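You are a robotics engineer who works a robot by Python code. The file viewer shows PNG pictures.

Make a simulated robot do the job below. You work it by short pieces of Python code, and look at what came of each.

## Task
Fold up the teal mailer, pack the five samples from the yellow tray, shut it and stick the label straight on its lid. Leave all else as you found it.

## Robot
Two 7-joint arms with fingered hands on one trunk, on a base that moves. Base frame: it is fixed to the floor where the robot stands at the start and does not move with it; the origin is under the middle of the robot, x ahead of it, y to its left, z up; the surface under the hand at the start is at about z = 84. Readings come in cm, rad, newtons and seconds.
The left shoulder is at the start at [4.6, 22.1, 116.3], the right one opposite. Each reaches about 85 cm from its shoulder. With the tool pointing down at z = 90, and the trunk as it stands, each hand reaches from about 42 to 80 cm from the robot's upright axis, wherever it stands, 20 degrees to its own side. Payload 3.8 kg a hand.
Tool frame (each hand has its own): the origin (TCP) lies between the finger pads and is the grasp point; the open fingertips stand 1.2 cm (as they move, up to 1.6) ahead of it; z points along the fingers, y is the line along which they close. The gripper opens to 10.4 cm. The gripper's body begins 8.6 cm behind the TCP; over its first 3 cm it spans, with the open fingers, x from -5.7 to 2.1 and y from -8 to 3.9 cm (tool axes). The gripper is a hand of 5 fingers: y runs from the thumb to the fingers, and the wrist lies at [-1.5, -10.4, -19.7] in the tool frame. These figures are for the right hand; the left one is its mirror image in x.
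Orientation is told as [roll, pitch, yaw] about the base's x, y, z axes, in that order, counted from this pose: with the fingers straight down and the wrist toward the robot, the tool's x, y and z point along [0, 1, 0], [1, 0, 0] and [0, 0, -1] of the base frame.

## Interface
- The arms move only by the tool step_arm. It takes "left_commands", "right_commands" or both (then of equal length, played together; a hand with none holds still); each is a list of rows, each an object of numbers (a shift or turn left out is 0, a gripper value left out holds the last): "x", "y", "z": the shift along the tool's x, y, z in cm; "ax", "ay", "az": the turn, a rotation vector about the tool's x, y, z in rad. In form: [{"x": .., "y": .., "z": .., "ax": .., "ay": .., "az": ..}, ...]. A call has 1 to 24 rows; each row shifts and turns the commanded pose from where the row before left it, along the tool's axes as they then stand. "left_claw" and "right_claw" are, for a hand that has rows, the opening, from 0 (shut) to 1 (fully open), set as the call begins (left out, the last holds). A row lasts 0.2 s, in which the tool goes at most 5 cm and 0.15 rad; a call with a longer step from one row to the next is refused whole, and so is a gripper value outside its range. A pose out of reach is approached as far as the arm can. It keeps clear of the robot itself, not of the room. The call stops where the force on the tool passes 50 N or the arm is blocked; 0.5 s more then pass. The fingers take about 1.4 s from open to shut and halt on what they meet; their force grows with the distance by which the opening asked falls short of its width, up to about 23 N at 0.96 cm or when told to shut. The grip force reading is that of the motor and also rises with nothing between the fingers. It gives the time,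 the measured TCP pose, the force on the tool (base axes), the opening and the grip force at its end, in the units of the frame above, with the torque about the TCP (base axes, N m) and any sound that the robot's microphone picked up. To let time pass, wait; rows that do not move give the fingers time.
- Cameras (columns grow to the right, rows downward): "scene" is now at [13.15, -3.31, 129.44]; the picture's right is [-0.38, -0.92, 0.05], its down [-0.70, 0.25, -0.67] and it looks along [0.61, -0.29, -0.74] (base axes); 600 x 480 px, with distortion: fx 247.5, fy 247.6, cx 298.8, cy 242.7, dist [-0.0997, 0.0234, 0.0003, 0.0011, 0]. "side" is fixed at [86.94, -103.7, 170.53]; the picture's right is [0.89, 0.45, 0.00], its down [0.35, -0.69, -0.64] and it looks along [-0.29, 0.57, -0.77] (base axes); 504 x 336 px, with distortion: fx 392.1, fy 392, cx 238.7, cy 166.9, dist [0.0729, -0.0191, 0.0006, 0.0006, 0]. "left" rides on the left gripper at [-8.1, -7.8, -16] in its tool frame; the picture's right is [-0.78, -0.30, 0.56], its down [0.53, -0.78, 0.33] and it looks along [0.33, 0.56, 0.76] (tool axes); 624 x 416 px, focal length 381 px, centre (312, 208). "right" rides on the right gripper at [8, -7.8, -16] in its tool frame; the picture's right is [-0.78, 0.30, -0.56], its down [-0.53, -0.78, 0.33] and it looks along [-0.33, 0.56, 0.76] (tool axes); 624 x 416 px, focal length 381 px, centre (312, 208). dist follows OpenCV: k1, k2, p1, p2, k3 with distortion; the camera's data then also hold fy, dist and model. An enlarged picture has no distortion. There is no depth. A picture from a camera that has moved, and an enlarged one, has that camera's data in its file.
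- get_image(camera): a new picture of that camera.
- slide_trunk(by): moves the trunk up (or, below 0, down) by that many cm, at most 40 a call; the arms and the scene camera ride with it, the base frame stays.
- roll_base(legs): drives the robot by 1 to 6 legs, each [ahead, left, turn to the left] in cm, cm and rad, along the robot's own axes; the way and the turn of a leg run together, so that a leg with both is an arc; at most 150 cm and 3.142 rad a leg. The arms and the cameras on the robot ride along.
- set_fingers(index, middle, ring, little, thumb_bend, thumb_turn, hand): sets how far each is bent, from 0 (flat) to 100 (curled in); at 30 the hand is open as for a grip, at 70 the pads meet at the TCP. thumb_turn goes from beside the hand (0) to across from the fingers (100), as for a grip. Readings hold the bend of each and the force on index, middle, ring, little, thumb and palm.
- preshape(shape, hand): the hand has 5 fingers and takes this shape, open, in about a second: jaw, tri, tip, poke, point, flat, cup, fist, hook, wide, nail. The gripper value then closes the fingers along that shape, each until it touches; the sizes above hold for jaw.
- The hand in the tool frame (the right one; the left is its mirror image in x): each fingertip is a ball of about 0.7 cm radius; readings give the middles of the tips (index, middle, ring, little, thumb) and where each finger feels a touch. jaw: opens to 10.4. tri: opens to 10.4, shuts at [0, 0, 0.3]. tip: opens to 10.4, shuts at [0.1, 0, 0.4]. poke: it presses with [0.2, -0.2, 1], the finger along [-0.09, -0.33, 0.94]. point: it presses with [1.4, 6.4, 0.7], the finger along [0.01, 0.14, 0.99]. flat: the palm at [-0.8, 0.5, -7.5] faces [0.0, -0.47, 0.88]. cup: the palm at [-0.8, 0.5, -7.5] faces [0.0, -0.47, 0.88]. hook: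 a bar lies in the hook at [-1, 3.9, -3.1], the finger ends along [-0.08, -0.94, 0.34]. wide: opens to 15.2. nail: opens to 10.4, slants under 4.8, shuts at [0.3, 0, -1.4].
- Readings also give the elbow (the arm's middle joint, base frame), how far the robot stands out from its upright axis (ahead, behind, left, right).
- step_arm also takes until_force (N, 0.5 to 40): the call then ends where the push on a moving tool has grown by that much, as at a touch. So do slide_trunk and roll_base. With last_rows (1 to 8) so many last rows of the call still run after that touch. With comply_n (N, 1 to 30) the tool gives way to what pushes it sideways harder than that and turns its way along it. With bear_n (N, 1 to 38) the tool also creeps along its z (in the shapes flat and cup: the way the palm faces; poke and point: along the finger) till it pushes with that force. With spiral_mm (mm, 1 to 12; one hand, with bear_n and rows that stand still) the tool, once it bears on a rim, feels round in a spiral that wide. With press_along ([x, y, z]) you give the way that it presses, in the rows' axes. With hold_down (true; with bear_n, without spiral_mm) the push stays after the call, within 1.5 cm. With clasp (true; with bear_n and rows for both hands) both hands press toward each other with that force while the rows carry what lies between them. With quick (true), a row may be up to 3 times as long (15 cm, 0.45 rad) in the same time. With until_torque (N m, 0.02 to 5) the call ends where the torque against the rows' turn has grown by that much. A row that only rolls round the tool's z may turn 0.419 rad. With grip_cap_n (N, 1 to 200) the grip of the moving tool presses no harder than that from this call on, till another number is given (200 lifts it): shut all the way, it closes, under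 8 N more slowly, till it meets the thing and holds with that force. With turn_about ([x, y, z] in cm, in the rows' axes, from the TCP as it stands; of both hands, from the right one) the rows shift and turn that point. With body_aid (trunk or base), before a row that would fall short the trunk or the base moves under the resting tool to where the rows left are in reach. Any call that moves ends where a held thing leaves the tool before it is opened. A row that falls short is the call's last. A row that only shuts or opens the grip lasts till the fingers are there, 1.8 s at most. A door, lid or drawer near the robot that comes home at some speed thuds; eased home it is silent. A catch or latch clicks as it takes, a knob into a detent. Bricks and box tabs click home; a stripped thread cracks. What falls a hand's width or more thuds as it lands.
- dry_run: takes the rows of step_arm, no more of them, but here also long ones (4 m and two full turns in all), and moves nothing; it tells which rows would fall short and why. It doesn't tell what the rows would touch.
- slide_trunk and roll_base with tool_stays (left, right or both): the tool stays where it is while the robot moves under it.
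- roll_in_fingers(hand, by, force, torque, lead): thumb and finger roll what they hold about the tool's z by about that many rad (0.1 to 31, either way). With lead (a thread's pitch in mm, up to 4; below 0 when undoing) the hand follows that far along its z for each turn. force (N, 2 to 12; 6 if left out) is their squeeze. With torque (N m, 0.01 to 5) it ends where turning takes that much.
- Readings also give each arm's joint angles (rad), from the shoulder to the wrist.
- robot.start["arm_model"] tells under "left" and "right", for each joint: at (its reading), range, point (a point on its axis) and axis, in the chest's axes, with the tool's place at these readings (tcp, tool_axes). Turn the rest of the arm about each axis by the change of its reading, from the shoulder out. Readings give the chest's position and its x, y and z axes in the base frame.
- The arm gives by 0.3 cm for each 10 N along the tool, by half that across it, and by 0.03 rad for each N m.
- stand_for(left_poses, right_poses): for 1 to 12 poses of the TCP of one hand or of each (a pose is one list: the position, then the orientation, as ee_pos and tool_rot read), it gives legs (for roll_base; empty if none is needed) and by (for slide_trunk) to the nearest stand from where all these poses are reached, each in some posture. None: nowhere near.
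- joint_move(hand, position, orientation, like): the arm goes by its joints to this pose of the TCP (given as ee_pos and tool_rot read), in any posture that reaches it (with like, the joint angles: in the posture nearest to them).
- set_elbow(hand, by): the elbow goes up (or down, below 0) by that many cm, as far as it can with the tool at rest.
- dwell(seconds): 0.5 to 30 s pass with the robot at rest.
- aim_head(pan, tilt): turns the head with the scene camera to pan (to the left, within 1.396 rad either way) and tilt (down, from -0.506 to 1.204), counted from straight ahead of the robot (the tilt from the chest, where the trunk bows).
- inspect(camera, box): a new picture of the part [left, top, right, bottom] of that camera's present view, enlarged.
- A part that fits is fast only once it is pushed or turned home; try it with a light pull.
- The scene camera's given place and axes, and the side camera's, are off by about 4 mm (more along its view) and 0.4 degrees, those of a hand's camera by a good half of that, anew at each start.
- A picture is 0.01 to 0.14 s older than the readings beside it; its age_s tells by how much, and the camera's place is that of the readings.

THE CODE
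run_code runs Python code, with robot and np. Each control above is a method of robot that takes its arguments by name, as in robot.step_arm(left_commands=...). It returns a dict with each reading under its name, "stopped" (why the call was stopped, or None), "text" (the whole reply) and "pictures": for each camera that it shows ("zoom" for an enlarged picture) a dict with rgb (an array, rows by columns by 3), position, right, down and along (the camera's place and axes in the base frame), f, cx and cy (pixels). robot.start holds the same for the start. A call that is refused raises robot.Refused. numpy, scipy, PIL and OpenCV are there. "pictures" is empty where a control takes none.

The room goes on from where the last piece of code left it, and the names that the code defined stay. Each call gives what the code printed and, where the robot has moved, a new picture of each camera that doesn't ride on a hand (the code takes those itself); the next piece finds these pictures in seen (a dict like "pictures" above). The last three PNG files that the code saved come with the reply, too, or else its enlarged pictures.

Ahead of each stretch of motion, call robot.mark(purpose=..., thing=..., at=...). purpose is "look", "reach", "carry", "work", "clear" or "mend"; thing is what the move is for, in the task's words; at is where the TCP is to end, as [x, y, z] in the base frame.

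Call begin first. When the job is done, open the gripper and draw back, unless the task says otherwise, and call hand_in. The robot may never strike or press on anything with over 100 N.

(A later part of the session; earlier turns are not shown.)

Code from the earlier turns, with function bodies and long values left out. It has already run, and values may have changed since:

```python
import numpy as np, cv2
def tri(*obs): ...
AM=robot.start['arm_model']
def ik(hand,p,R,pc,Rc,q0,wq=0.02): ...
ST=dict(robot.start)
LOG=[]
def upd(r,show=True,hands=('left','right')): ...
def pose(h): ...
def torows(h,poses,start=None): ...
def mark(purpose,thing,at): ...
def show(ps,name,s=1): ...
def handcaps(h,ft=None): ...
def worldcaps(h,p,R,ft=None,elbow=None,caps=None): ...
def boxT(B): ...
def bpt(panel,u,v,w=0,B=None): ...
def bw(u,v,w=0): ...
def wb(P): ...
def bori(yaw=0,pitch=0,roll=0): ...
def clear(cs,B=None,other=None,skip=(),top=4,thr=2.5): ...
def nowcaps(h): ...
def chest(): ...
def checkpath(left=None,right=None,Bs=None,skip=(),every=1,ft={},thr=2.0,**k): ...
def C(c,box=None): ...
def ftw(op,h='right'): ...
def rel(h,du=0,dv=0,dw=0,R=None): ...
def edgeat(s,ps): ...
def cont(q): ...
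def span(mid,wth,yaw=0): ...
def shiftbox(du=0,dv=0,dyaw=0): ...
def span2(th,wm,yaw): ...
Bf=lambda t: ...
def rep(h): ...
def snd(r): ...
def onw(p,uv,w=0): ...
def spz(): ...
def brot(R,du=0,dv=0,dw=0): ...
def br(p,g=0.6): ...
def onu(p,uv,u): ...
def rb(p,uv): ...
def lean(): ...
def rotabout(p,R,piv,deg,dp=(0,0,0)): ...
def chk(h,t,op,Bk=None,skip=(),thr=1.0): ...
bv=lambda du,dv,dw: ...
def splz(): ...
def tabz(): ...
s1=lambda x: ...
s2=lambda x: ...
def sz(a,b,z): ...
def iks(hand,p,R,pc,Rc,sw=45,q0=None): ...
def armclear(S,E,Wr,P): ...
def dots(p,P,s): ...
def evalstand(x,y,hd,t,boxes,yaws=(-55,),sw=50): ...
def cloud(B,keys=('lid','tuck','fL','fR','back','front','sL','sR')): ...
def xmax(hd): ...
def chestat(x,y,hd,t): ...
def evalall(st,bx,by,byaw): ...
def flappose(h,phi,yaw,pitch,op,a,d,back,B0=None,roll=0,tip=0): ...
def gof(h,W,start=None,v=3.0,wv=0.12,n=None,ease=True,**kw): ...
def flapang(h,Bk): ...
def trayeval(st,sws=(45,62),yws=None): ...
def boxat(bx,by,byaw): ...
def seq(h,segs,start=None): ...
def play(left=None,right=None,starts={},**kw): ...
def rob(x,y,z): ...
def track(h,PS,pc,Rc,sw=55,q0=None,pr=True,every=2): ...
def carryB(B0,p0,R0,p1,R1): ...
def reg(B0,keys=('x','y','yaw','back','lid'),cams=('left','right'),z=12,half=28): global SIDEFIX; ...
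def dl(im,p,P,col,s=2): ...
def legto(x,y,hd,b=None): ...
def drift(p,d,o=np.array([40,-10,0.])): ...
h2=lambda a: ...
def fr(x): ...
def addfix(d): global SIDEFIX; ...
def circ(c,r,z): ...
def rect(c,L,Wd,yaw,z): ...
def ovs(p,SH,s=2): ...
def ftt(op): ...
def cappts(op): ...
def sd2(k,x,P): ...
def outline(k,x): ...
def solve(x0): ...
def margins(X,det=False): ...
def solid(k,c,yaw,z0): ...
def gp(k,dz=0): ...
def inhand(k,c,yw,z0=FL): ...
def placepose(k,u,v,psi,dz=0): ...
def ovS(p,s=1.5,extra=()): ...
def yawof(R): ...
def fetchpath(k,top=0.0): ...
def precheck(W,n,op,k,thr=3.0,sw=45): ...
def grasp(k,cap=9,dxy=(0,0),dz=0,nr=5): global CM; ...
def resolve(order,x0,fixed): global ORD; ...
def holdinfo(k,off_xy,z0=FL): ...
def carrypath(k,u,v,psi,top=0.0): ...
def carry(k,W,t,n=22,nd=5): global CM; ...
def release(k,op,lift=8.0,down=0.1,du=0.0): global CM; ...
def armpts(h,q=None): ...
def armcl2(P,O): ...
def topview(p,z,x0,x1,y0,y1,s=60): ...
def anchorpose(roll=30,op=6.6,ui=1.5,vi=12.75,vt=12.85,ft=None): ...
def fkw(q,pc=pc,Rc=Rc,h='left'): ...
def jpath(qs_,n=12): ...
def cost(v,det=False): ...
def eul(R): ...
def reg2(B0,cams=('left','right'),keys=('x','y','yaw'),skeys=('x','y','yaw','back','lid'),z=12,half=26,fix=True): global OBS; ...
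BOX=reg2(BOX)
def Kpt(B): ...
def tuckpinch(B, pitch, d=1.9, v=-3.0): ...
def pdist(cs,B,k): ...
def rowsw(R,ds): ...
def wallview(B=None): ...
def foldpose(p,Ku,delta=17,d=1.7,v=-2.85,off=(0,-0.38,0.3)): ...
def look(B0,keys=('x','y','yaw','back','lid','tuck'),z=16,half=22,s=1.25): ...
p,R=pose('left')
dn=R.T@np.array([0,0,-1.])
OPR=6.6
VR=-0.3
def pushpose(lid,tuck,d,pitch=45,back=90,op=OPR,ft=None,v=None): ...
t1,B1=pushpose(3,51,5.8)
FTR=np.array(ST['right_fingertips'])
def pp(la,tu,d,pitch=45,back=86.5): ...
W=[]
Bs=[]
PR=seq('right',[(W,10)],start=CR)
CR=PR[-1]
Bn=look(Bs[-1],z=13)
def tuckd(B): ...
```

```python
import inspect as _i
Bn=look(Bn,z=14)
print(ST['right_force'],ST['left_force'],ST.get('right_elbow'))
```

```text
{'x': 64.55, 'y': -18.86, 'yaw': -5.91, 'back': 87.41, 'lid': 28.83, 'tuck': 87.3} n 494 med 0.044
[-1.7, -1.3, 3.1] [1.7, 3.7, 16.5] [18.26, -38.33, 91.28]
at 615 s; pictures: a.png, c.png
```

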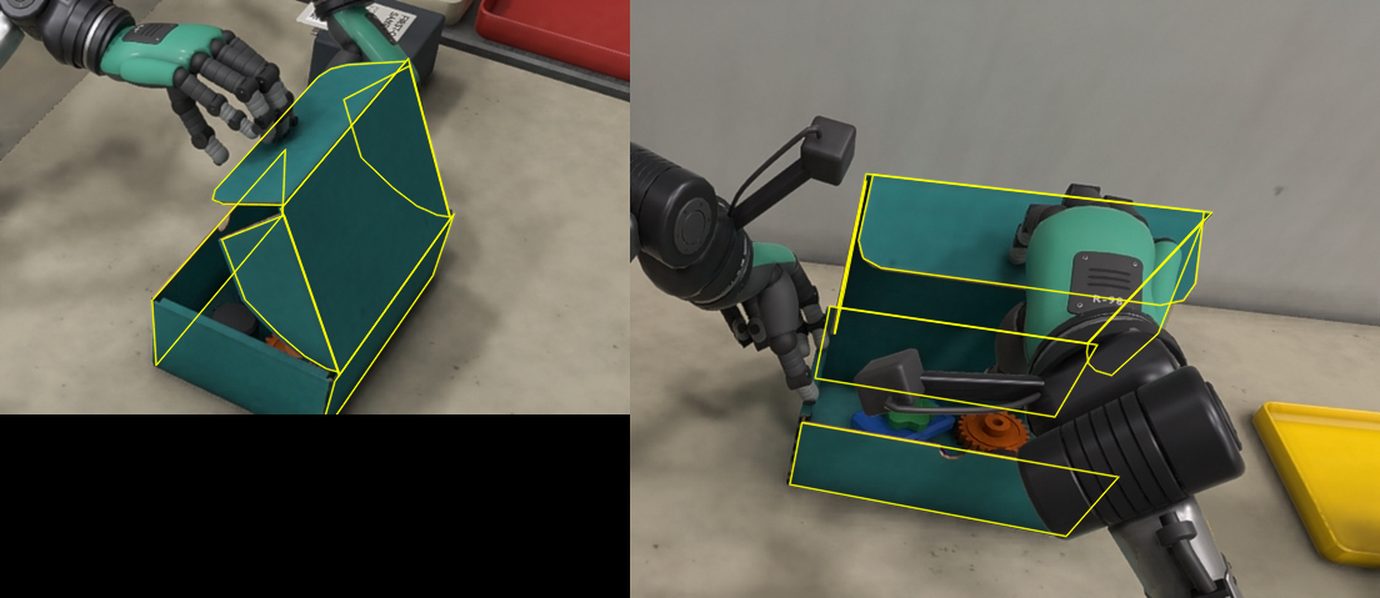

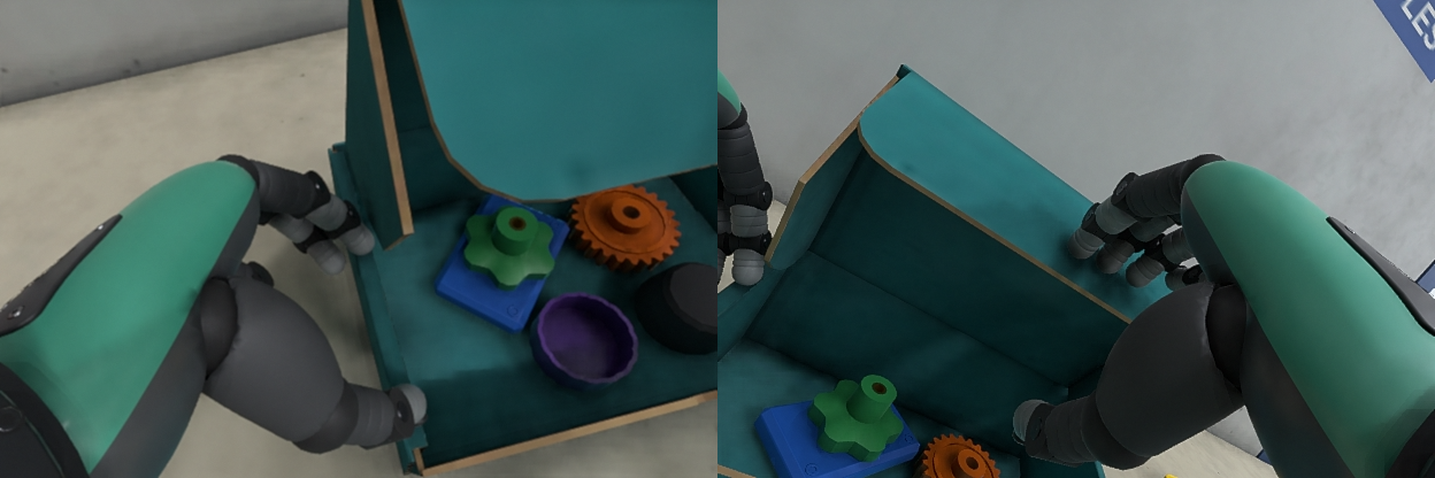

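```python
print(FTR, VR)
pc,Rc=chest(); q=np.array(ST['right_joint angles']); print(q)
for a in [(28,93,5.1),(37,99,4.95),(45,104,4.8),(53,107,4.65),(60,109,4.55),(66,109,4.45),(72,109,4.4)]:
    t,Bk=pp(*a); q,e,el,wr=ik('right',*t,pc,Rc,q)
    cs=worldcaps('right',*t,elbow=el,caps=handcaps('right',np.array(FTR)))
    tip=wb(bpt('tuck',40.7,0,0,Bk))
    print(a,wb(t[0]).round(1),'tip',tip.round(1),'el',el.round(1),'wr',wr.round(1),round(e,2),q.round(2),clear(cs,Bk,other=nowcaps('left'),skip=('tuck',),thr=1.5))
rows=torows('right',seq('right',[([pp(45,104,4.8)[0],pp(60,109,4.55)[0],pp(72,109,4.4)[0]],20)],start=CR),start=CR)
r=robot.dry_run(right_commands=rows); print(r['text'])
print([ (j['range']) for j in robot.start['arm_model']['right']['joints']] if 'joints' in robot.start['arm_model']['right'] else robot.start['arm_model']['right'].keys())
```

```text
[[ 0.57  4.24  0.46]
 [-1.04  4.15  0.42]
 [-2.82  4.24  0.09]
 [-4.28  4.28 -1.27]
 [ 0.01 -4.21  0.24]] -0.3
[ 0.309  0.55  -0.333  2.342 -0.394 -1.23   0.833]
(28, 93, 5.1) [-6.8 -0.3 18.1] tip [-5.4  0.  18.8] el [ 17.9 -38.7  91.6] wr [ 36.4 -17.7 109. ] 0.0 [ 0.31  0.55 -0.33  2.33 -0.38 -1.23  0.83] []
(37, 99, 4.95) [-8.2 -0.3 15.7] tip [-6.3 -0.  15.8] el [ 15.6 -39.2  91.1] wr [ 35.  -17.5 106.6] 0.0 [ 0.22  0.56 -0.34  2.35 -0.45 -1.19  0.89] []
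(45, 104, 4.8) [-9.1 -0.3 13.5] tip [-6.7 -0.  13.3] el [ 13.9 -39.6  90.9] wr [ 34.1 -17.4 104.4] 0.0 [ 0.15  0.57 -0.36  2.35 -0.52 -1.15  0.94] []
(53, 107, 4.65) [-9.8 -0.3 11.3] tip [-6.9  0.  10.9] el [ 12.3 -39.9  90.7] wr [ 33.4 -17.4 102.3] 0.0 [ 0.09  0.57 -0.37  2.34 -0.59 -1.11  1.  ] []
(60, 109, 4.55) [-10.2  -0.3   9.5] tip [-6.8 -0.   8.9] el [ 11.2 -40.   90.6] wr [ 33.  -17.3 100.4] 0.0 [ 0.04  0.57 -0.38  2.32 -0.65 -1.07  1.05] []
(66, 109, 4.45) [-10.5  -0.3   7.9] tip [-6.8 -0.   7.3] el [ 10.4 -40.1  90.6] wr [ 32.7 -17.3  98.8] 0.0 [ 0.01  0.56 -0.39  2.3  -0.7  -1.04  1.09] []
(72, 109, 4.4) [-10.7  -0.3   6.2] tip [-6.6  0.   5.6] el [  9.7 -40.   90.5] wr [ 32.5 -17.3  97.1] 0.0 [-0.02  0.56 -0.4   2.26 -0.75 -1.01  1.14] [(1.1, 'f1c', 'front')]
every row is in reach
right fingertips at the last pose, as now bent (base frame): [[57.0, -17.7, 93.1], [57.0, -19.4, 93.3], [56.5, -21.1, 93.5], [55.5, -22.4, 94.5], [51.1, -17.7, 87.4]]
dict_keys(['at', 'range', 'point', 'axis', 'slides', 'tcp', 'tool_axes'])
at 615 s; pictures: scene, side
```

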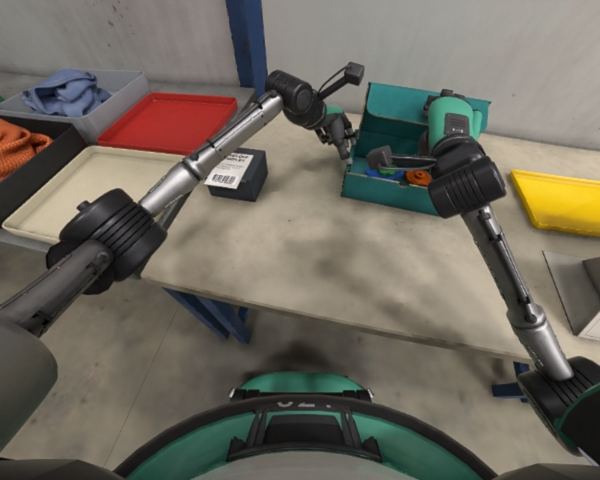

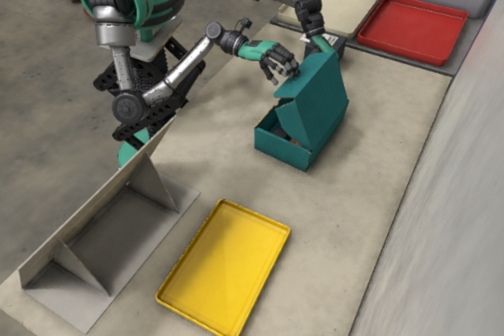

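```python
W=[pp(37,99,4.95)[0],pp(45,104,4.8)[0],pp(52,107,4.67)[0]]
mark('work','mailer lid',W[-1][0])
PR=seq('right',[(W,11)],start=CR); r=play(right=PR,starts={'right':CR}); CR=PR[-1]
print(r['left_force'],r['left_finger forces'])
Bn=look(dict(Bn,back=87,lid=52,tuck=100),z=12,half=20); print(tuckd(Bn)); print('tip',wb(bpt('tuck',40.7,0,0,Bn)).round(2))
```

```text
t 617.2 stopped: None {'left_still pressing with': 18, 'left_touch': [[-0.57, 4.25, 1.14], None, None, None, [0.27, -4.32, 1.13]], 'right_touch': [[1.02, 4.47, 1.21], None, None, None, None], "right joints allow a turn about the tool's z of": [1.396, -5.236]}
  right [54.65, -18.06, 96.05] [  0.2 -45.8  -6.2] F [-3.3, 1.0, 2.8] w 6.88 ff [4.0, 0.0, 0.0, 0.1, 0.0, 0.0] elb [ 13. -40.  91.]
[1.6, 2.9, 17.7] [7.2, 0.1, 0.1, 0.0, 10.8, 0.0]
{'x': 64.56, 'y': -18.87, 'yaw': -5.93, 'back': 87.31, 'lid': 52.49, 'tuck': 101.91} n 463 med 0.035
[[5.21, 0.78, 0.33]]
tip [-7.41 -0.01 12.07]
at 617 s; pictures: scene, side, a.png, c.png
```

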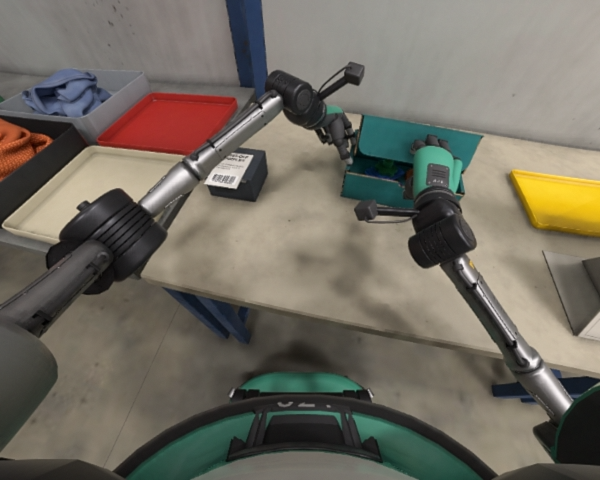

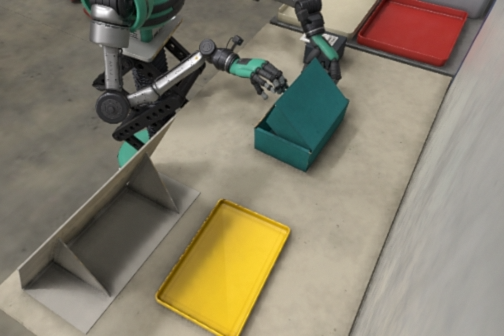

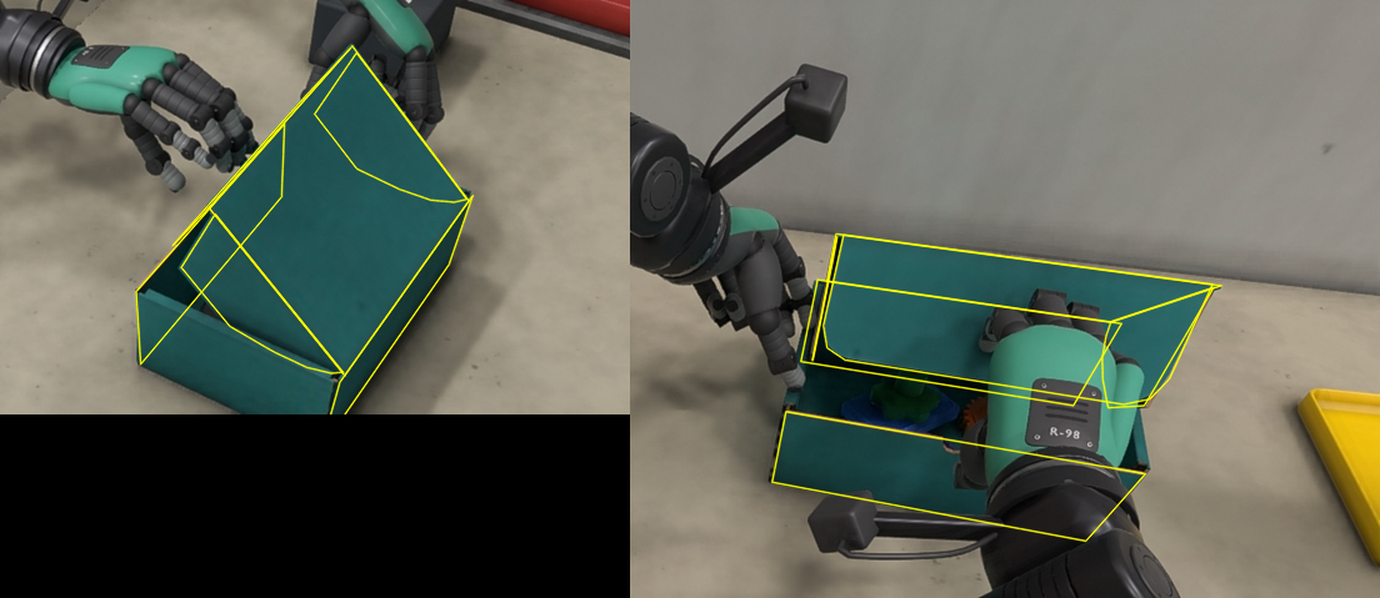

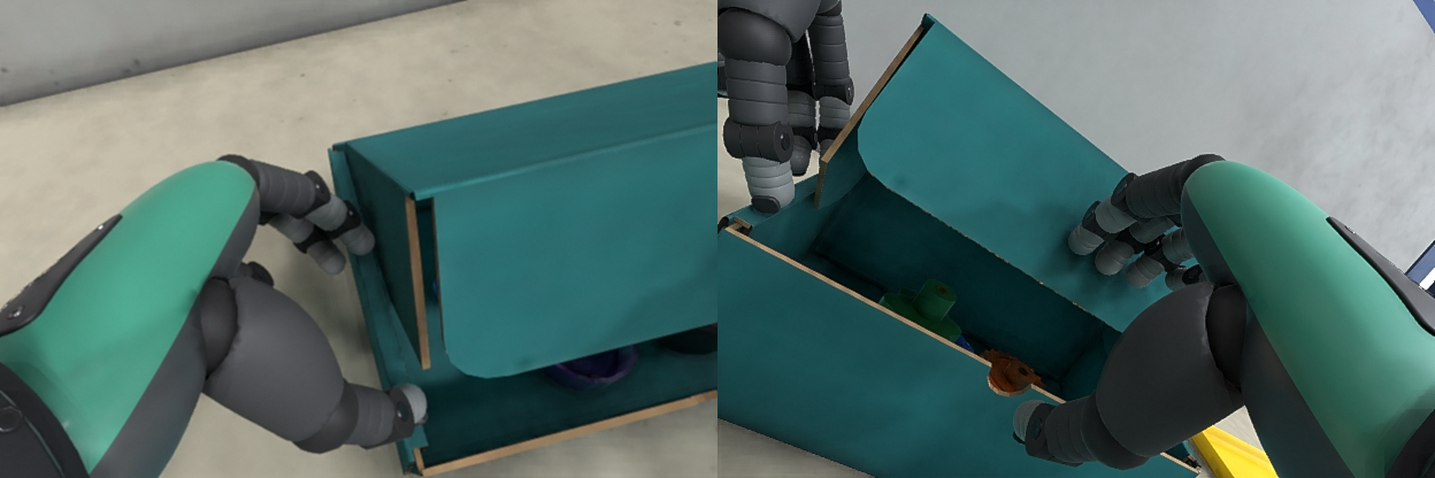

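```python
W=[pp(59,108.5,4.55)[0],pp(65,109,4.45)[0]]
mark('work','mailer lid',W[-1][0])
PR=seq('right',[(W,7)],start=CR); r=play(right=PR,starts={'right':CR}); CR=PR[-1]
print(r['left_force'],r['left_finger forces'])
Bn=look(dict(Bn,back=87,lid=65,tuck=103),z=10,half=20); print(tuckd(Bn)); print('tip',wb(bpt('tuck',40.7,0,0,Bn)).round(2))
```

```text
t 618.8 stopped: None {'left_still pressing with': 18, 'left_touch': [[-0.54, 4.26, 1.13], None, None, None, [0.21, -4.41, 1.12]], 'right_touch': [[1.04, 4.42, 1.17], None, None, None, None], "right joints allow a turn about the tool's z of": [1.396, -5.411]}
  right [53.9, -17.95, 92.65] [  0.2 -45.6  -6.2] F [-2.4, 0.9, 2.4] w 6.81 ff [2.9, 0.0, 0.0, 0.0, 0.0, 0.0] elb [ 11. -40.  91.]
[1.6, 3.2, 17.3] [6.8, 0.0, 0.1, 0.0, 10.9, 0.0]
{'x': 64.56, 'y': -18.86, 'yaw': -5.9, 'back': 87.48, 'lid': 61.23, 'tuck': 109.79} n 563 med 0.036
[[6.26, 0.83, -0.23]]
tip [-6.82 -0.01  9.24]
at 619 s; pictures: scene, side, a.png, c.png
```

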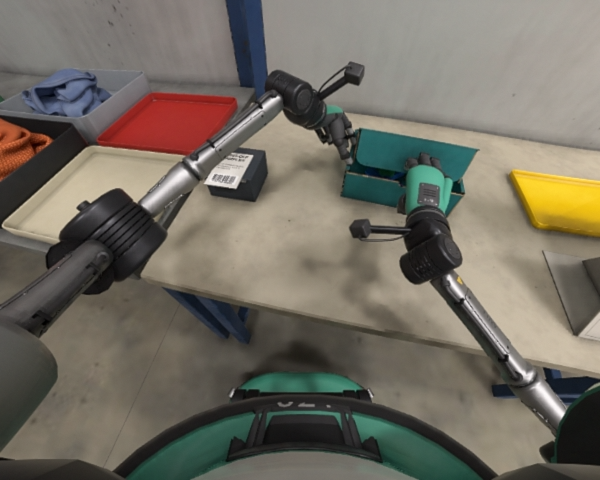

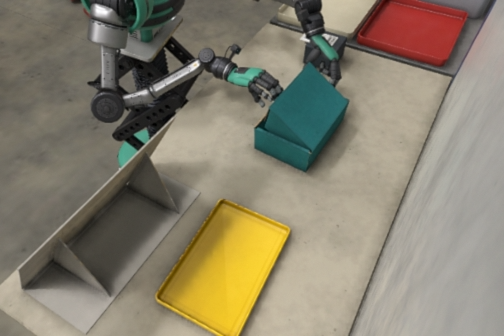

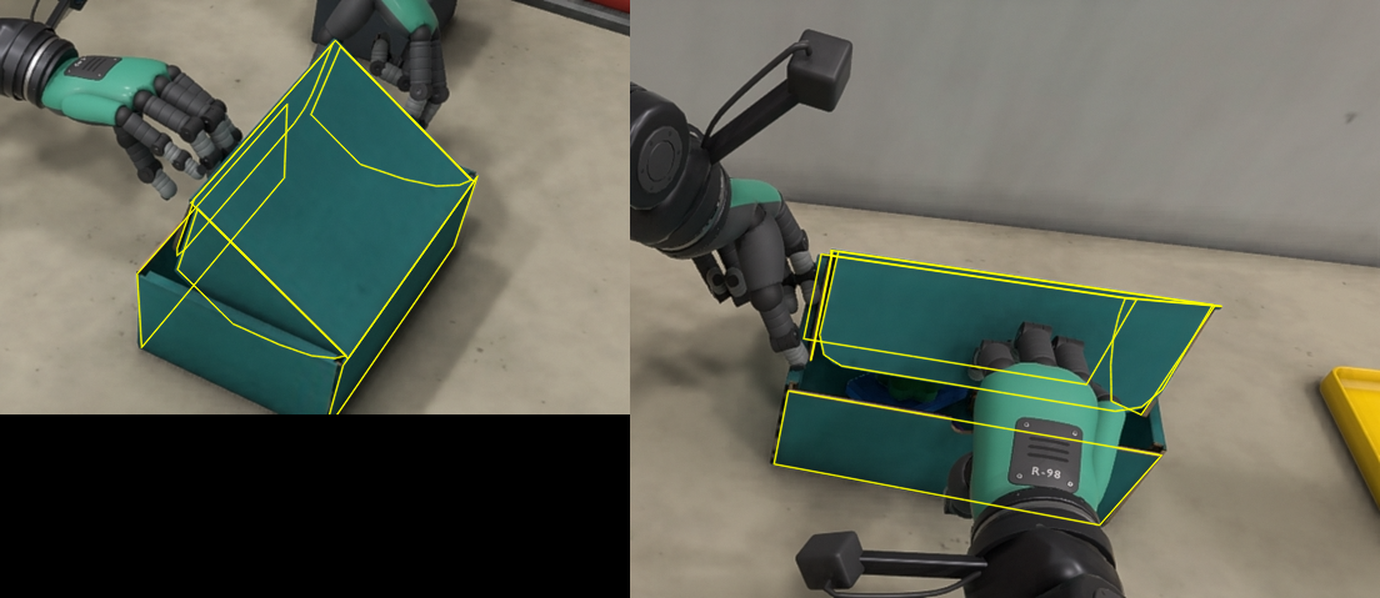

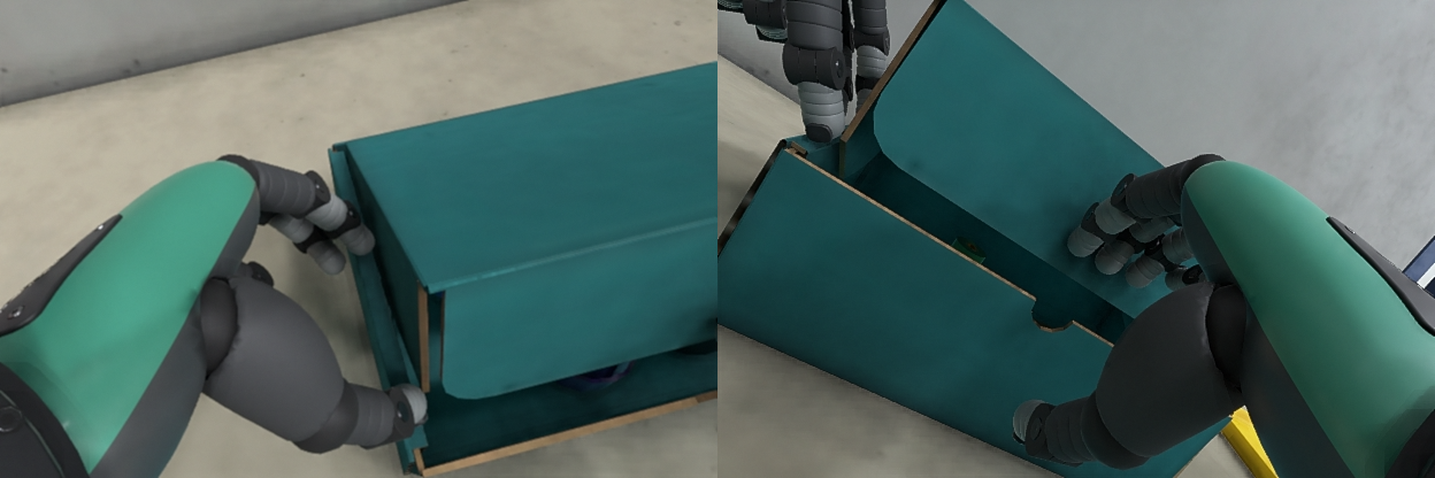

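```python
z1=C('left',[310,280,440,400]); z2=C('right',[20,60,180,180]); z3=C('side',[245,115,335,175])
show([z1,z2],'a.png',1.1); show([z3,C('scene',[420,150,490,206])],'b.png',1.2)
for l in LOG[-6:]: print(l['clock'],l['right_force'],l['right_finger forces'],l['left_force'])
```

```text
607.7 [-2.6, 0.9, -0.1] [5.4, 1.0, 4.0, 1.6, 12.6, 0.1] [0.5, 1.6, 12.1]
608.6 [-2.0, -0.6, 0.4] [5.0, 1.1, 3.8, 1.6, 12.7, 0.0] [0.3, 3.5, 16.2]
612.4 [0.4, -0.3, 0.1] [0.2, 0.4, 0.2, 0.0, 0.0, 0.0] [1.3, 3.6, 18.2]
614.7 [-1.7, -1.3, 3.1] [0.0, 3.6, 0.1, 0.1, 0.0, 0.1] [1.7, 3.7, 16.5]
617.2 [-3.3, 1.0, 2.8] [4.0, 0.0, 0.0, 0.1, 0.0, 0.0] [1.6, 2.9, 17.7]
618.8 [-2.4, 0.9, 2.4] [2.9, 0.0, 0.0, 0.0, 0.0, 0.0] [1.6, 3.2, 17.3]
at 619 s; pictures: a.png, b.png
```

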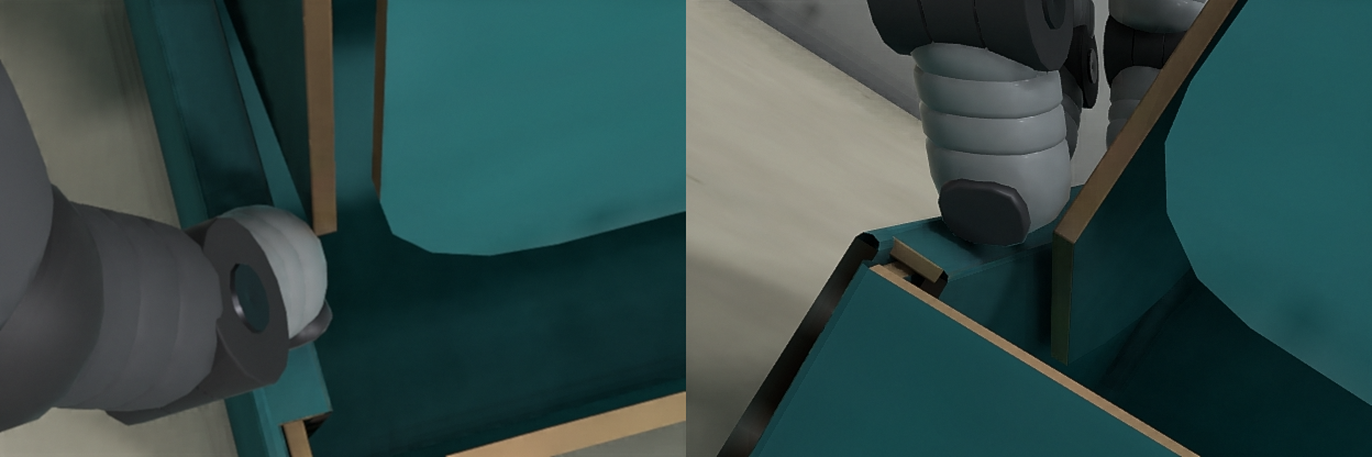

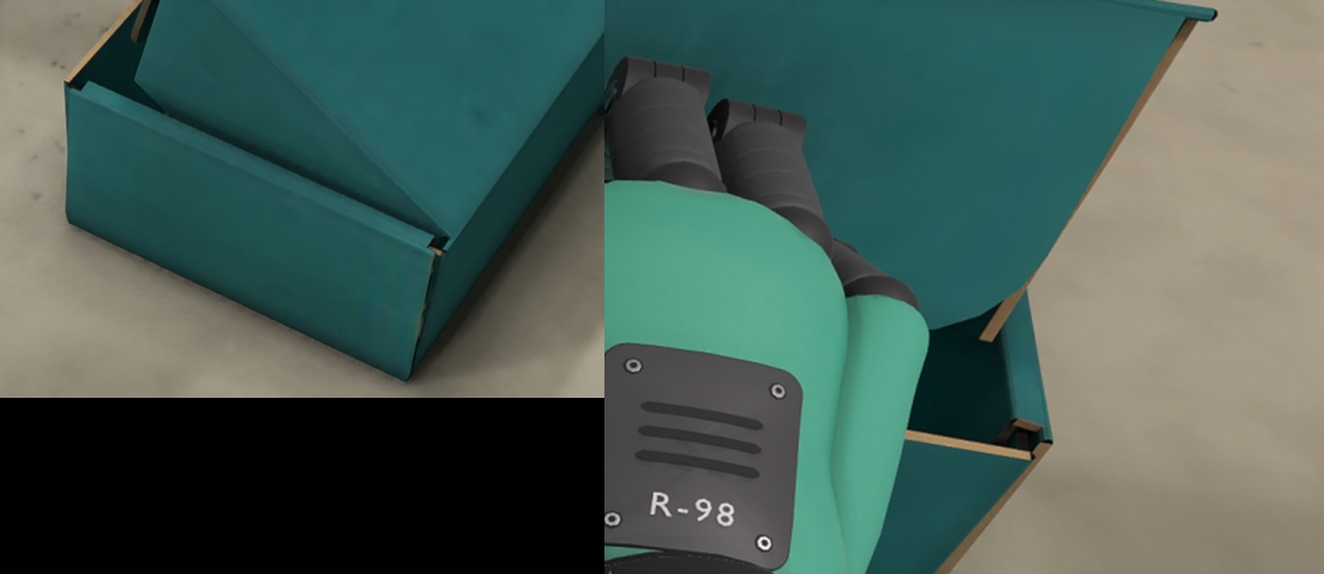

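```python
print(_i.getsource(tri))
w1=z1['rgb'].shape[1]
a=[(316/1.1,234/1.1),(337/1.1,232/1.1)]; b=[(1056/1.1-w1,231/1.1),(1073/1.1-w1,244/1.1)]
for p_,q_ in zip(a,b):
    X=tri([z1,z2],[p_,q_]) if 'obs' not in _i.signature(tri).parameters else tri([(z1,p_),(z2,q_)])
    print(X, wb(X[0] if isinstance(X,tuple) else X).round(2))
p,R=pose('left'); print([wb(p+R@np.array(f)).round(2) for f in ST['left_fingertips']]); rep('left')
p,R=pose('right'); print([wb(p+R@np.array(f)).round(2) for f in ST['right_fingertips']]); rep('right')
print(wb(bpt('fL',29.85,18.93,0,Bn)))
```

```text
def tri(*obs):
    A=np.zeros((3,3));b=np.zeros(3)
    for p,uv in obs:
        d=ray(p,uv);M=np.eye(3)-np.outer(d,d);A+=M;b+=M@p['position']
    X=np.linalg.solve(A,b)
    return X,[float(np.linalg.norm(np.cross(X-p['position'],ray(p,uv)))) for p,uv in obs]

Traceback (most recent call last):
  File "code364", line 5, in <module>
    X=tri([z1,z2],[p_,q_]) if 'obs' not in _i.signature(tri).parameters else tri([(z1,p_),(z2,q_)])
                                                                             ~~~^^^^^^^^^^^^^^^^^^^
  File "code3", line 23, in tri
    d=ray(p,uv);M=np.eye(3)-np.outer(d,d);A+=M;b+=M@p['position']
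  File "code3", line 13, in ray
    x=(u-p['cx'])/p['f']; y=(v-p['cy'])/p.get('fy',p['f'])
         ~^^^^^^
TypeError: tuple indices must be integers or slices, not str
at 619 s; pictures: none, as the robot has not moved
```

```python
for p_,q_ in zip(a,b):
    X=tri((z1,p_),(z2,q_)); print(wb(X[0]).round(2),np.round(X[1],2))
p,R=pose('left'); print([wb(p+R@np.array(f)).round(2) for f in ST['left_fingertips']]); rep('left')
p,R=pose('right'); print([wb(p+R@np.array(f)).round(2) for f in ST['right_fingertips']]); rep('right')
print(wb(bpt('fL',29.85,18.93,0,Bn)))
# thumb ball centre from both views
X=tri((z1,(272/1.1,262/1.1)),(z2,(1008/1.1-w1,190/1.1))); print('ball',wb(X[0]).round(2),X[1])
```

```text
[-6.19 11.66  8.58] [0.07 0.07]
[-6.22 11.4   8.56] [0.07 0.07]
[array([ 1.21, 12.59,  8.86]), array([ 0.97, 14.16,  7.97]), array([-3.67, 18.32, 12.45]), array([-3.84, 19.55, 12.39]), array([-6.62, 12.62,  8.96])]
left tcp [-2.69 13.32  8.9 ] touch [[1.61, 12.63, 8.03], None, None, None, [-7.1, 12.57, 8.01]] F [1.6, 3.2, 17.3] [6.8, 0.0, 0.1, 0.0, 10.9, 0.0]
[array([-7.55,  0.28, 10.89]), array([-7.49, -1.33, 10.9 ]), array([-7.67, -3.04, 11.26]), array([-8.61, -4.5 , 12.23]), array([-13.47,  -0.2 ,   5.12])]
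right tcp [-10.7   -0.21   8.3 ] touch [[-6.77, 0.83, 10.64], None, None, None, None] F [-2.4, 0.9, 2.4] [2.9, 0.0, 0.0, 0.0, 0.0, 0.0]
[-6.358 11.521  8.895]
ball [-6.42 12.31  8.76] [0.05416537531371847, 0.054165375313721564]
at 619 s; pictures: none, as the robot has not moved
```

```python
BOX.update(c=Bn['c'],yaw=Bn['yaw'],back=87.4)
def Bof(la,tu): return dict(BOX,lid=la+90-BOX['back'],tuck=tu)
def fpose(u,w,pitch,op,v=-0.2,ft=None):
    R=bori(0,pitch); ft=ftw(op,'right') if ft is None else np.array(ft); f=(ft[0]+ft[1])/2*[0,1,1]
    return (bw(u,v,w)-R@f,R)
def lidpt(la,s,off=0.125+0.7): return wb(bpt('lid',33.05-s,0,-off,Bof(la,90)))
pc,Rc=chest(); q=np.array(ST['right_joint angles']); print(np.round(AM['right']['range'],2))
tests=[(pp(50,103,5.8,back=87.4)[0],6.8,Bof(50,103)),(pp(40,92,5.6,pitch=42,back=87.4)[0],6.8,Bof(40,92)),(pp(35,80,5.3,pitch=37,back=87.4)[0],6.8,Bof(35,85)),(fpose(-3.5,24.5,25,10.4),10.4,Bof(33,83))]
for la,s,pt,op,tu in [(33,2.5,20,10.4,83),(33,2.5,10,8,83),(33,2.5,0,6.8,83),(45,3,20,10.4,83),(55,3.5,20,10.4,83)]:
    P=lidpt(la,s); tests.append((fpose(P[0],P[2],pt,op),op,Bof(la,tu)))
for t,op,Bk in tests:
    q,e,el,wr=ik('right',*t,pc,Rc,q); ft=ftw(op,'right')
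    cs=worldcaps('right',*t,elbow=el,caps=handcaps('right',ft))
    print(wb(t[0]).round(1),'th',wb(t[0]+t[1]@ft[4]).round(1),'el',el.round(0),round(e,2),q.round(2),clear(cs,Bk,other=nowcaps('left'),thr=1.5))
for k in (4,6):
    rows=torows('right',seq('right',[([x[0] for x in tests[:4]]+[tests[k][0]],22)],start=CR),start=CR)
    print(robot.dry_run(right_commands=rows)['text'])
```

```text
[[-1.15  2.97]
 [-0.4   2.57]
 [-2.57  2.57]
 [ 0.03  2.51]
 [-2.86  2.86]
 [-2.01  2.01]
 [-3.    3.  ]]
[-10.4  -0.3  11.3] th [-13.2  -0.3   8.2] el [ 12. -40.  91.] 0.0 [ 0.07  0.58 -0.37  2.36 -0.6  -1.12  1.01] [(-0.1, 'f1c', 'tuck')]
[-9.9 -0.3 15.2] th [-12.8  -0.3  12.2] el [ 15. -39.  91.] 0.0 [ 0.19  0.55 -0.33  2.4  -0.42 -1.25  0.84] [(-0.1, 'f1c', 'tuck')]
[-9.4 -0.3 18. ] th [-12.6  -0.3  15.3] el [ 19. -37.  91.] 0.0 [ 0.34  0.51 -0.3   2.4  -0.25 -1.41  0.71] [(0.4, 'f0c', 'tuck')]
[-9.  -0.2 22.3] th [-14.3  -0.2  19.6] el [ 26. -34.  94.] 0.0 [ 0.65  0.41 -0.26  2.31 -0.01 -1.76  0.55] []
[-3.8 -0.2 18.7] th [-9.4 -0.2 16.4] el [ 27. -33.  94.] 0.0 [ 0.68  0.39 -0.25  2.08  0.04 -1.64  0.53] [(-0.5, 'f0b', 'lid'), (-0.5, 'f0b', 'tuck')]
[-2.8 -0.2 19.9] th [-7.5 -0.2 18.8] el [ 30. -31.  97.] 0.0 [ 0.85  0.35 -0.23  1.91  0.14 -1.8   0.47] [(-0.5, 'thc', 'tuck'), (-0.1, 'f0c', 'lid')]
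[-2.2 -0.2 20.7] th [-6.4 -0.2 20.5] el [ 33. -30. 100.] 0.0 [ 1.    0.32 -0.23  1.73  0.22 -1.93  0.44] [(-0.1, 'f0c', 'lid'), (0.4, 'thc', 'tuck')]
[-5.8 -0.2 16.6] th [-11.4  -0.2  14.4] el [ 25. -34.  93.] 0.0 [ 0.59  0.42 -0.26  2.16  0.03 -1.63  0.58] [(-0.1, 'f0b', 'lid'), (0.1, 'f0b', 'tuck')]
[-7.  -0.2 14.6] th [-12.6  -0.2  12.4] el [ 23. -35.  92.] 0.0 [ 0.51  0.44 -0.26  2.2   0.   -1.6   0.61] [(-0.1, 'f1c', 'lid'), (0.7, 'f0b', 'tuck')]
every row is in reach
right fingertips at the last pose, as now bent (base frame): [[64.8, -18.4, 104.1], [64.6, -20.1, 104.1], [64.4, -21.8, 104.5], [63.9, -23.2, 105.7], [56.9, -18.2, 101.3]]
every row is in reach
right fingertips at the last pose, as now bent (base frame): [[66.4, -18.6, 104.7], [66.3, -20.3, 104.7], [66.2, -22.0, 105.1], [66.1, -23.4, 106.4], [58.1, -18.4, 104.8]]
at 619 s; pictures: scene, side
```

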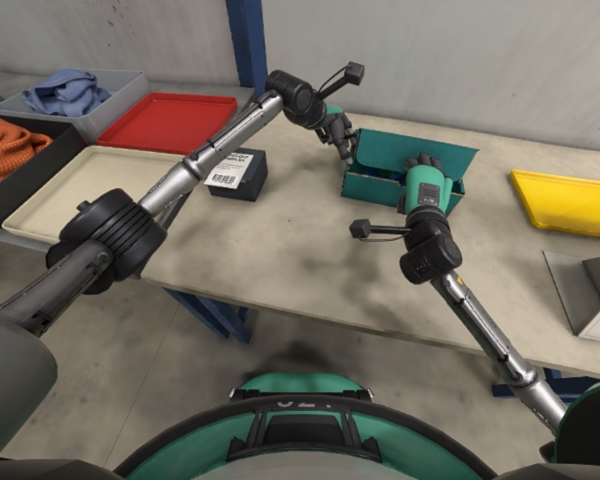

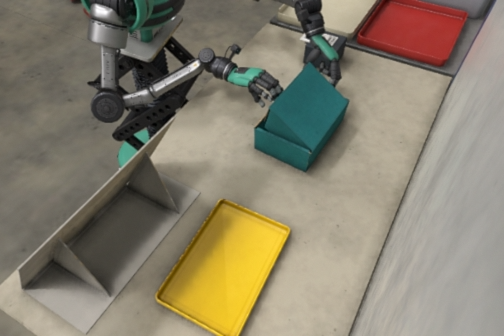

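```python
W=[x[0] for x in tests[:3]]
mark('mend','mailer lid',W[-1][0])
PR=seq('right',[(W,9)],start=CR); r=play(right=PR,starts={'right':CR}); CR=PR[-1]
Bn=look(dict(Bn,back=87,lid=40,tuck=86),z=12,half=20); print(tuckd(Bn)); print('tip',wb(bpt('tuck',40.7,0,0,Bn)).round(2))
```

```text
t 621.6 stopped: None {'left_still pressing with': 18, 'left_touch': [[-0.57, 4.16, 1.12], None, None, None, [0.15, -4.39, 1.12]], 'right_touch': [None, [-0.9, 4.17, 1.27], None, None, None], "right joints allow a turn about the tool's z of": [1.571, -4.712]}
  right [55.09, -18.17, 102.3] [ -0.2 -37.4  -5.9] F [-0.6, 1.1, 1.4] w 6.82 ff [0.0, 1.9, 0.0, 0.0, 0.0, 0.0] elb [ 19. -38.  91.]
{'x': 64.55, 'y': -18.87, 'yaw': -5.97, 'back': 86.93, 'lid': 35.24, 'tuck': 79.83} n 515 med 0.048
[[6.06, -1.18, 0.4]]
tip [-7.03 -0.01 19.25]
at 622 s; pictures: scene, side, a.png, c.png
```

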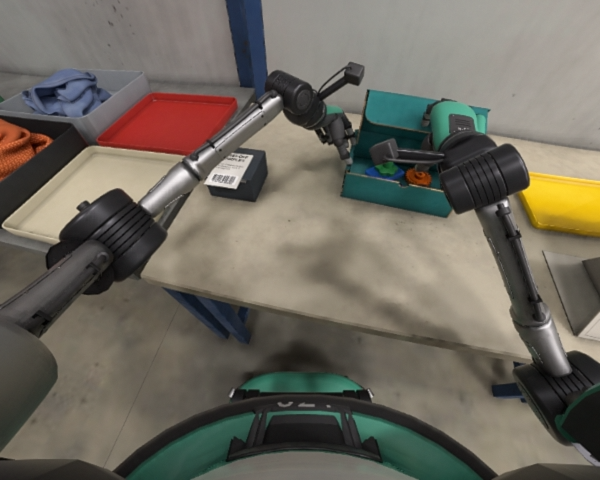

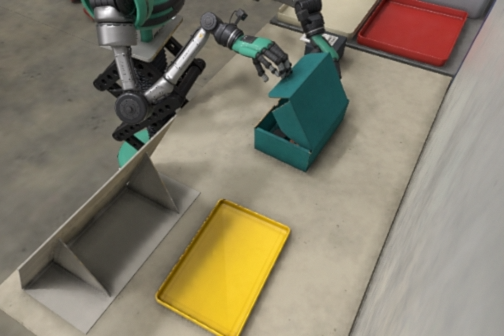

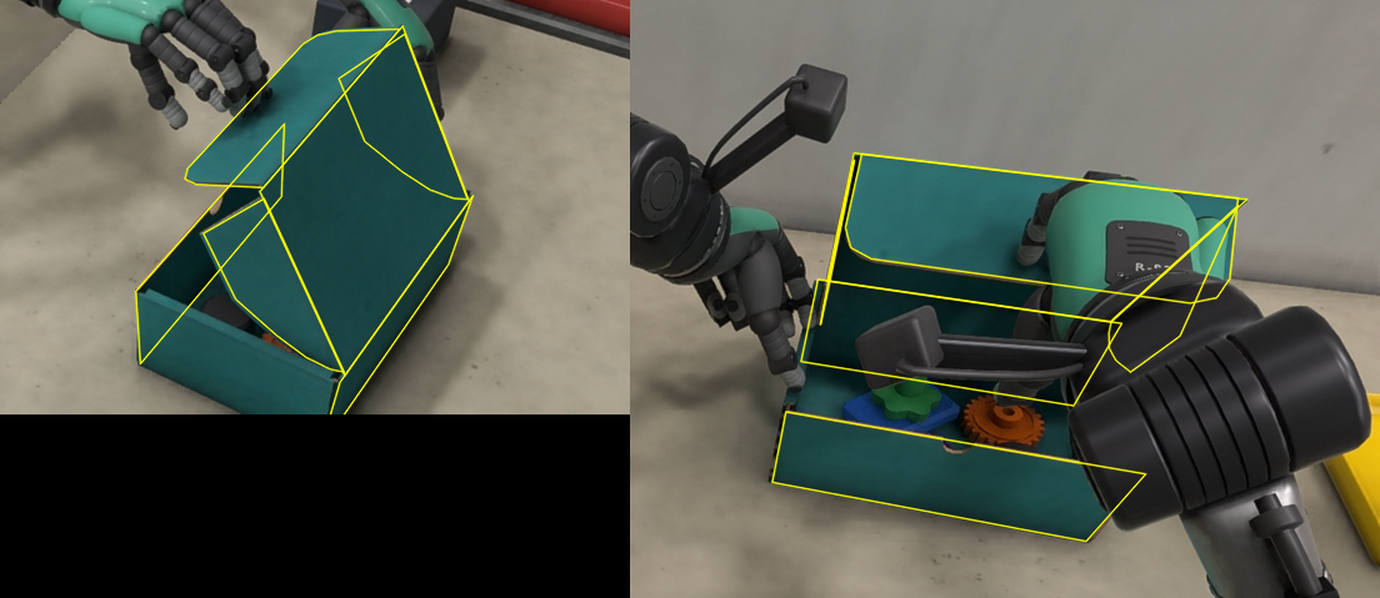

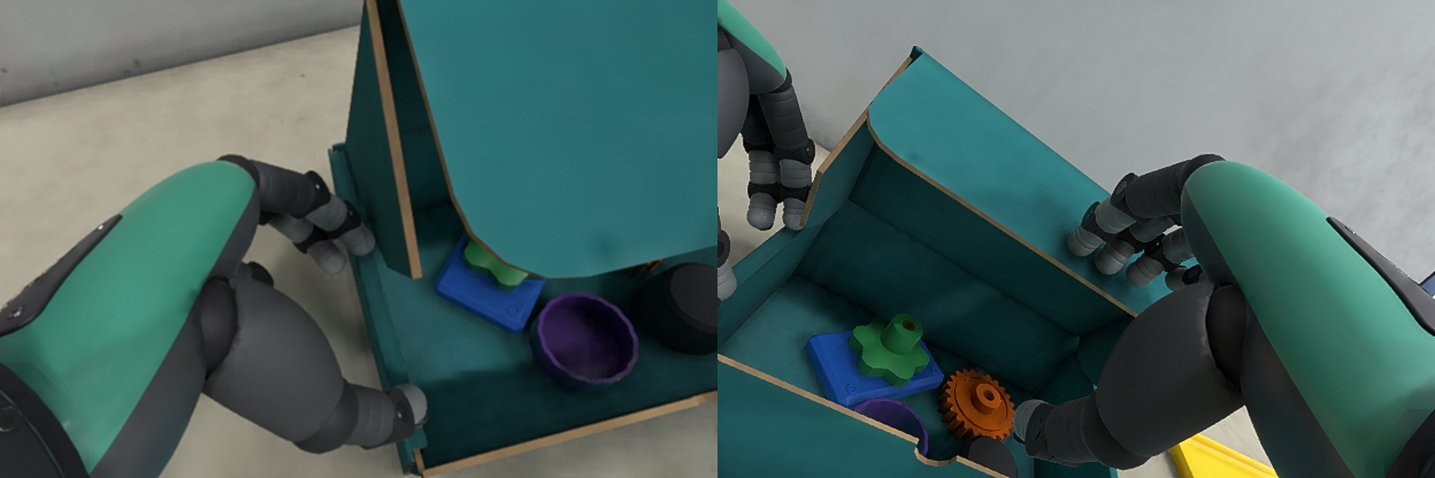

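```python
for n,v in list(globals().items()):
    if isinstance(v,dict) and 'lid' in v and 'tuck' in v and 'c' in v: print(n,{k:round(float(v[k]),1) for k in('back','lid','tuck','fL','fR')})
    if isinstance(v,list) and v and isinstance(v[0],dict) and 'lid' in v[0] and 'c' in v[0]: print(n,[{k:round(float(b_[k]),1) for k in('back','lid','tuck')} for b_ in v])
for l in LOG[-22:]:
    print(l['clock'],wb(np.array(l['right_ee_pos'])).round(1),np.degrees(l['right_tool_rot']).round(0),l['right_gripper_width'],l['right_force'],l['right_finger forces'])
```

```text
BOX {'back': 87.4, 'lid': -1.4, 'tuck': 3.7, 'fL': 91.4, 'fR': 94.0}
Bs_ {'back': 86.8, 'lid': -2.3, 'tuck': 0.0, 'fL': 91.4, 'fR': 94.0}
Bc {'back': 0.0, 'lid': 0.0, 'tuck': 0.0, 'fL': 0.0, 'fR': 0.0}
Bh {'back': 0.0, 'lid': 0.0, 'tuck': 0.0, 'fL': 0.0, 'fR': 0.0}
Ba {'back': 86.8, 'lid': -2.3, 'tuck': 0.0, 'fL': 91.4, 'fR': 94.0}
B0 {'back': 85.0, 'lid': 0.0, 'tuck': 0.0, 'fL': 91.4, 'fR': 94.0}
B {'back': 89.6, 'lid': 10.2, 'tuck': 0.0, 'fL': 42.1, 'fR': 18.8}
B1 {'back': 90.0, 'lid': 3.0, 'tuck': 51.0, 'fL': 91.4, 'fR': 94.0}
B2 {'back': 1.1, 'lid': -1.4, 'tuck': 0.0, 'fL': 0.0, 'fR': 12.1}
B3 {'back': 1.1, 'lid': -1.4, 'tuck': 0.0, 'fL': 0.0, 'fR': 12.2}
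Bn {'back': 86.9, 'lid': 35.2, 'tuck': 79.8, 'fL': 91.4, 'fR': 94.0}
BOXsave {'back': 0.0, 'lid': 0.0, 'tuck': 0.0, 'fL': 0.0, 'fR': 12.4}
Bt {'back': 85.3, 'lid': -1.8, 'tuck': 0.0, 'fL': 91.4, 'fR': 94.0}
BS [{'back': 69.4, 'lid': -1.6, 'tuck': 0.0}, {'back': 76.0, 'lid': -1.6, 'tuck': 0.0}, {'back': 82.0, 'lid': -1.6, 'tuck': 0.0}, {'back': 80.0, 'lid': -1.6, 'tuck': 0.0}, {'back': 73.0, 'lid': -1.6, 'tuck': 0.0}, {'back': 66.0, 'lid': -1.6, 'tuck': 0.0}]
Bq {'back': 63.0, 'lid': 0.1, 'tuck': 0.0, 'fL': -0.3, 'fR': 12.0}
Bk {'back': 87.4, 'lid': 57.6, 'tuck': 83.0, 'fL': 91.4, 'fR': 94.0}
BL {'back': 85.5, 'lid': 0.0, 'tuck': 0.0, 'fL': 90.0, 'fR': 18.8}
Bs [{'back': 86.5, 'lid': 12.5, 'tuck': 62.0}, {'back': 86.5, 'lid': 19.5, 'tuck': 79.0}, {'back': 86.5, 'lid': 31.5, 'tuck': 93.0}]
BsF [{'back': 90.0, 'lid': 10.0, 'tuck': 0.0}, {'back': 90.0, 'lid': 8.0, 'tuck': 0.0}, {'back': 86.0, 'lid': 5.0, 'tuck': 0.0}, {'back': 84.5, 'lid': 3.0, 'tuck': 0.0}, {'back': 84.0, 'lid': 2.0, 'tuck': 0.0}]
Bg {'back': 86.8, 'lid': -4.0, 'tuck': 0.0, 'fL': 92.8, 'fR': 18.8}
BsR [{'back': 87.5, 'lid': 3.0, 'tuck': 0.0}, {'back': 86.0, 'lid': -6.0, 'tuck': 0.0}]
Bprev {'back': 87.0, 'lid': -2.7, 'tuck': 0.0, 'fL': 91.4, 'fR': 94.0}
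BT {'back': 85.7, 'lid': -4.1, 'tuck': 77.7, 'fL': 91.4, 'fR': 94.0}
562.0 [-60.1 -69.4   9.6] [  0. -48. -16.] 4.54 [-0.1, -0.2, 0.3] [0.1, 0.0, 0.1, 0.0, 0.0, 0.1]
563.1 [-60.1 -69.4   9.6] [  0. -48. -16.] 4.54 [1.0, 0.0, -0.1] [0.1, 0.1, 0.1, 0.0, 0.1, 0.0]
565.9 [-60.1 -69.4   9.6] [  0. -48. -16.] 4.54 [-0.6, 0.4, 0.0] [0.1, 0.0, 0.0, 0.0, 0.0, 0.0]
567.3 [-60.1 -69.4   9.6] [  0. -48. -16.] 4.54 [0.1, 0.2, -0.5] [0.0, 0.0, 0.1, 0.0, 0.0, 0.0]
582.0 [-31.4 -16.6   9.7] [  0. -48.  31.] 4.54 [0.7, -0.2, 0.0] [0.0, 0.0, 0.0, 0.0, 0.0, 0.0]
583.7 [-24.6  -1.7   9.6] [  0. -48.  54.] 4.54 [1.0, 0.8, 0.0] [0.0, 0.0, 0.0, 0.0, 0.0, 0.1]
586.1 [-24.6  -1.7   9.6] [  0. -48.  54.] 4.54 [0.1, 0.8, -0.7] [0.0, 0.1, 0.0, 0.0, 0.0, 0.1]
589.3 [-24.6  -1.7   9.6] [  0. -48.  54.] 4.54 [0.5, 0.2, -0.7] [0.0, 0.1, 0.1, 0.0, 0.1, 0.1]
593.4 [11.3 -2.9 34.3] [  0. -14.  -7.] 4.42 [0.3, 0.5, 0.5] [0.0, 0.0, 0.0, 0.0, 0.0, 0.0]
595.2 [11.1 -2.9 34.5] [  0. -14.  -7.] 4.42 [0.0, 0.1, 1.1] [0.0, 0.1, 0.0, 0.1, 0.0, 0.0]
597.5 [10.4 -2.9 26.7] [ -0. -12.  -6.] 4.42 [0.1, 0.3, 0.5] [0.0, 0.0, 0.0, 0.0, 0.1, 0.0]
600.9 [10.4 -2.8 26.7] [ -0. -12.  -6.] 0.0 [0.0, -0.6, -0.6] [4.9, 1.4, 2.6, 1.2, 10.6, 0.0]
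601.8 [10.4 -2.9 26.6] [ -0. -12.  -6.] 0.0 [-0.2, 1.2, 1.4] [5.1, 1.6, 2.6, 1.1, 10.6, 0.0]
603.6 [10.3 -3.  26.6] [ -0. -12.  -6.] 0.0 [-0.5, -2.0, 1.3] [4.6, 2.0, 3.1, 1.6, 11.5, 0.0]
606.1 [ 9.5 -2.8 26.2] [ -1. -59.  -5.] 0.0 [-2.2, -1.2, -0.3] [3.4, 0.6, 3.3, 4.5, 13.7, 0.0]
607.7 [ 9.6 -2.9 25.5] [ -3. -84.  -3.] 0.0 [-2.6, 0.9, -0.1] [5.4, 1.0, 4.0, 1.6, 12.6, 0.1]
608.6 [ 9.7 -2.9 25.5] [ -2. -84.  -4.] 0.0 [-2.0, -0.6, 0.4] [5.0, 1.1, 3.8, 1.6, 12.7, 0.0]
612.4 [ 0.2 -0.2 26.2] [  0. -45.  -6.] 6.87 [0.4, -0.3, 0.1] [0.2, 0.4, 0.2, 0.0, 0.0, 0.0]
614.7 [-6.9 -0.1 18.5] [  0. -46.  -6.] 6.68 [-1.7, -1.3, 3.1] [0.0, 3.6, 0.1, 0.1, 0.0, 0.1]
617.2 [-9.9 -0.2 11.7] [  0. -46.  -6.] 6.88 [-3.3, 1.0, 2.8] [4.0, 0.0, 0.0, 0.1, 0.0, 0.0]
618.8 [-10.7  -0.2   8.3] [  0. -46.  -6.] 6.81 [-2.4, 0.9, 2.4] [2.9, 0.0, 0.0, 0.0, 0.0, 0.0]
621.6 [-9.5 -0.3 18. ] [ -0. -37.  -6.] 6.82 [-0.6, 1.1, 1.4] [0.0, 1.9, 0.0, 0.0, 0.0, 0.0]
at 622 s; pictures: none, as the robot has not moved
```

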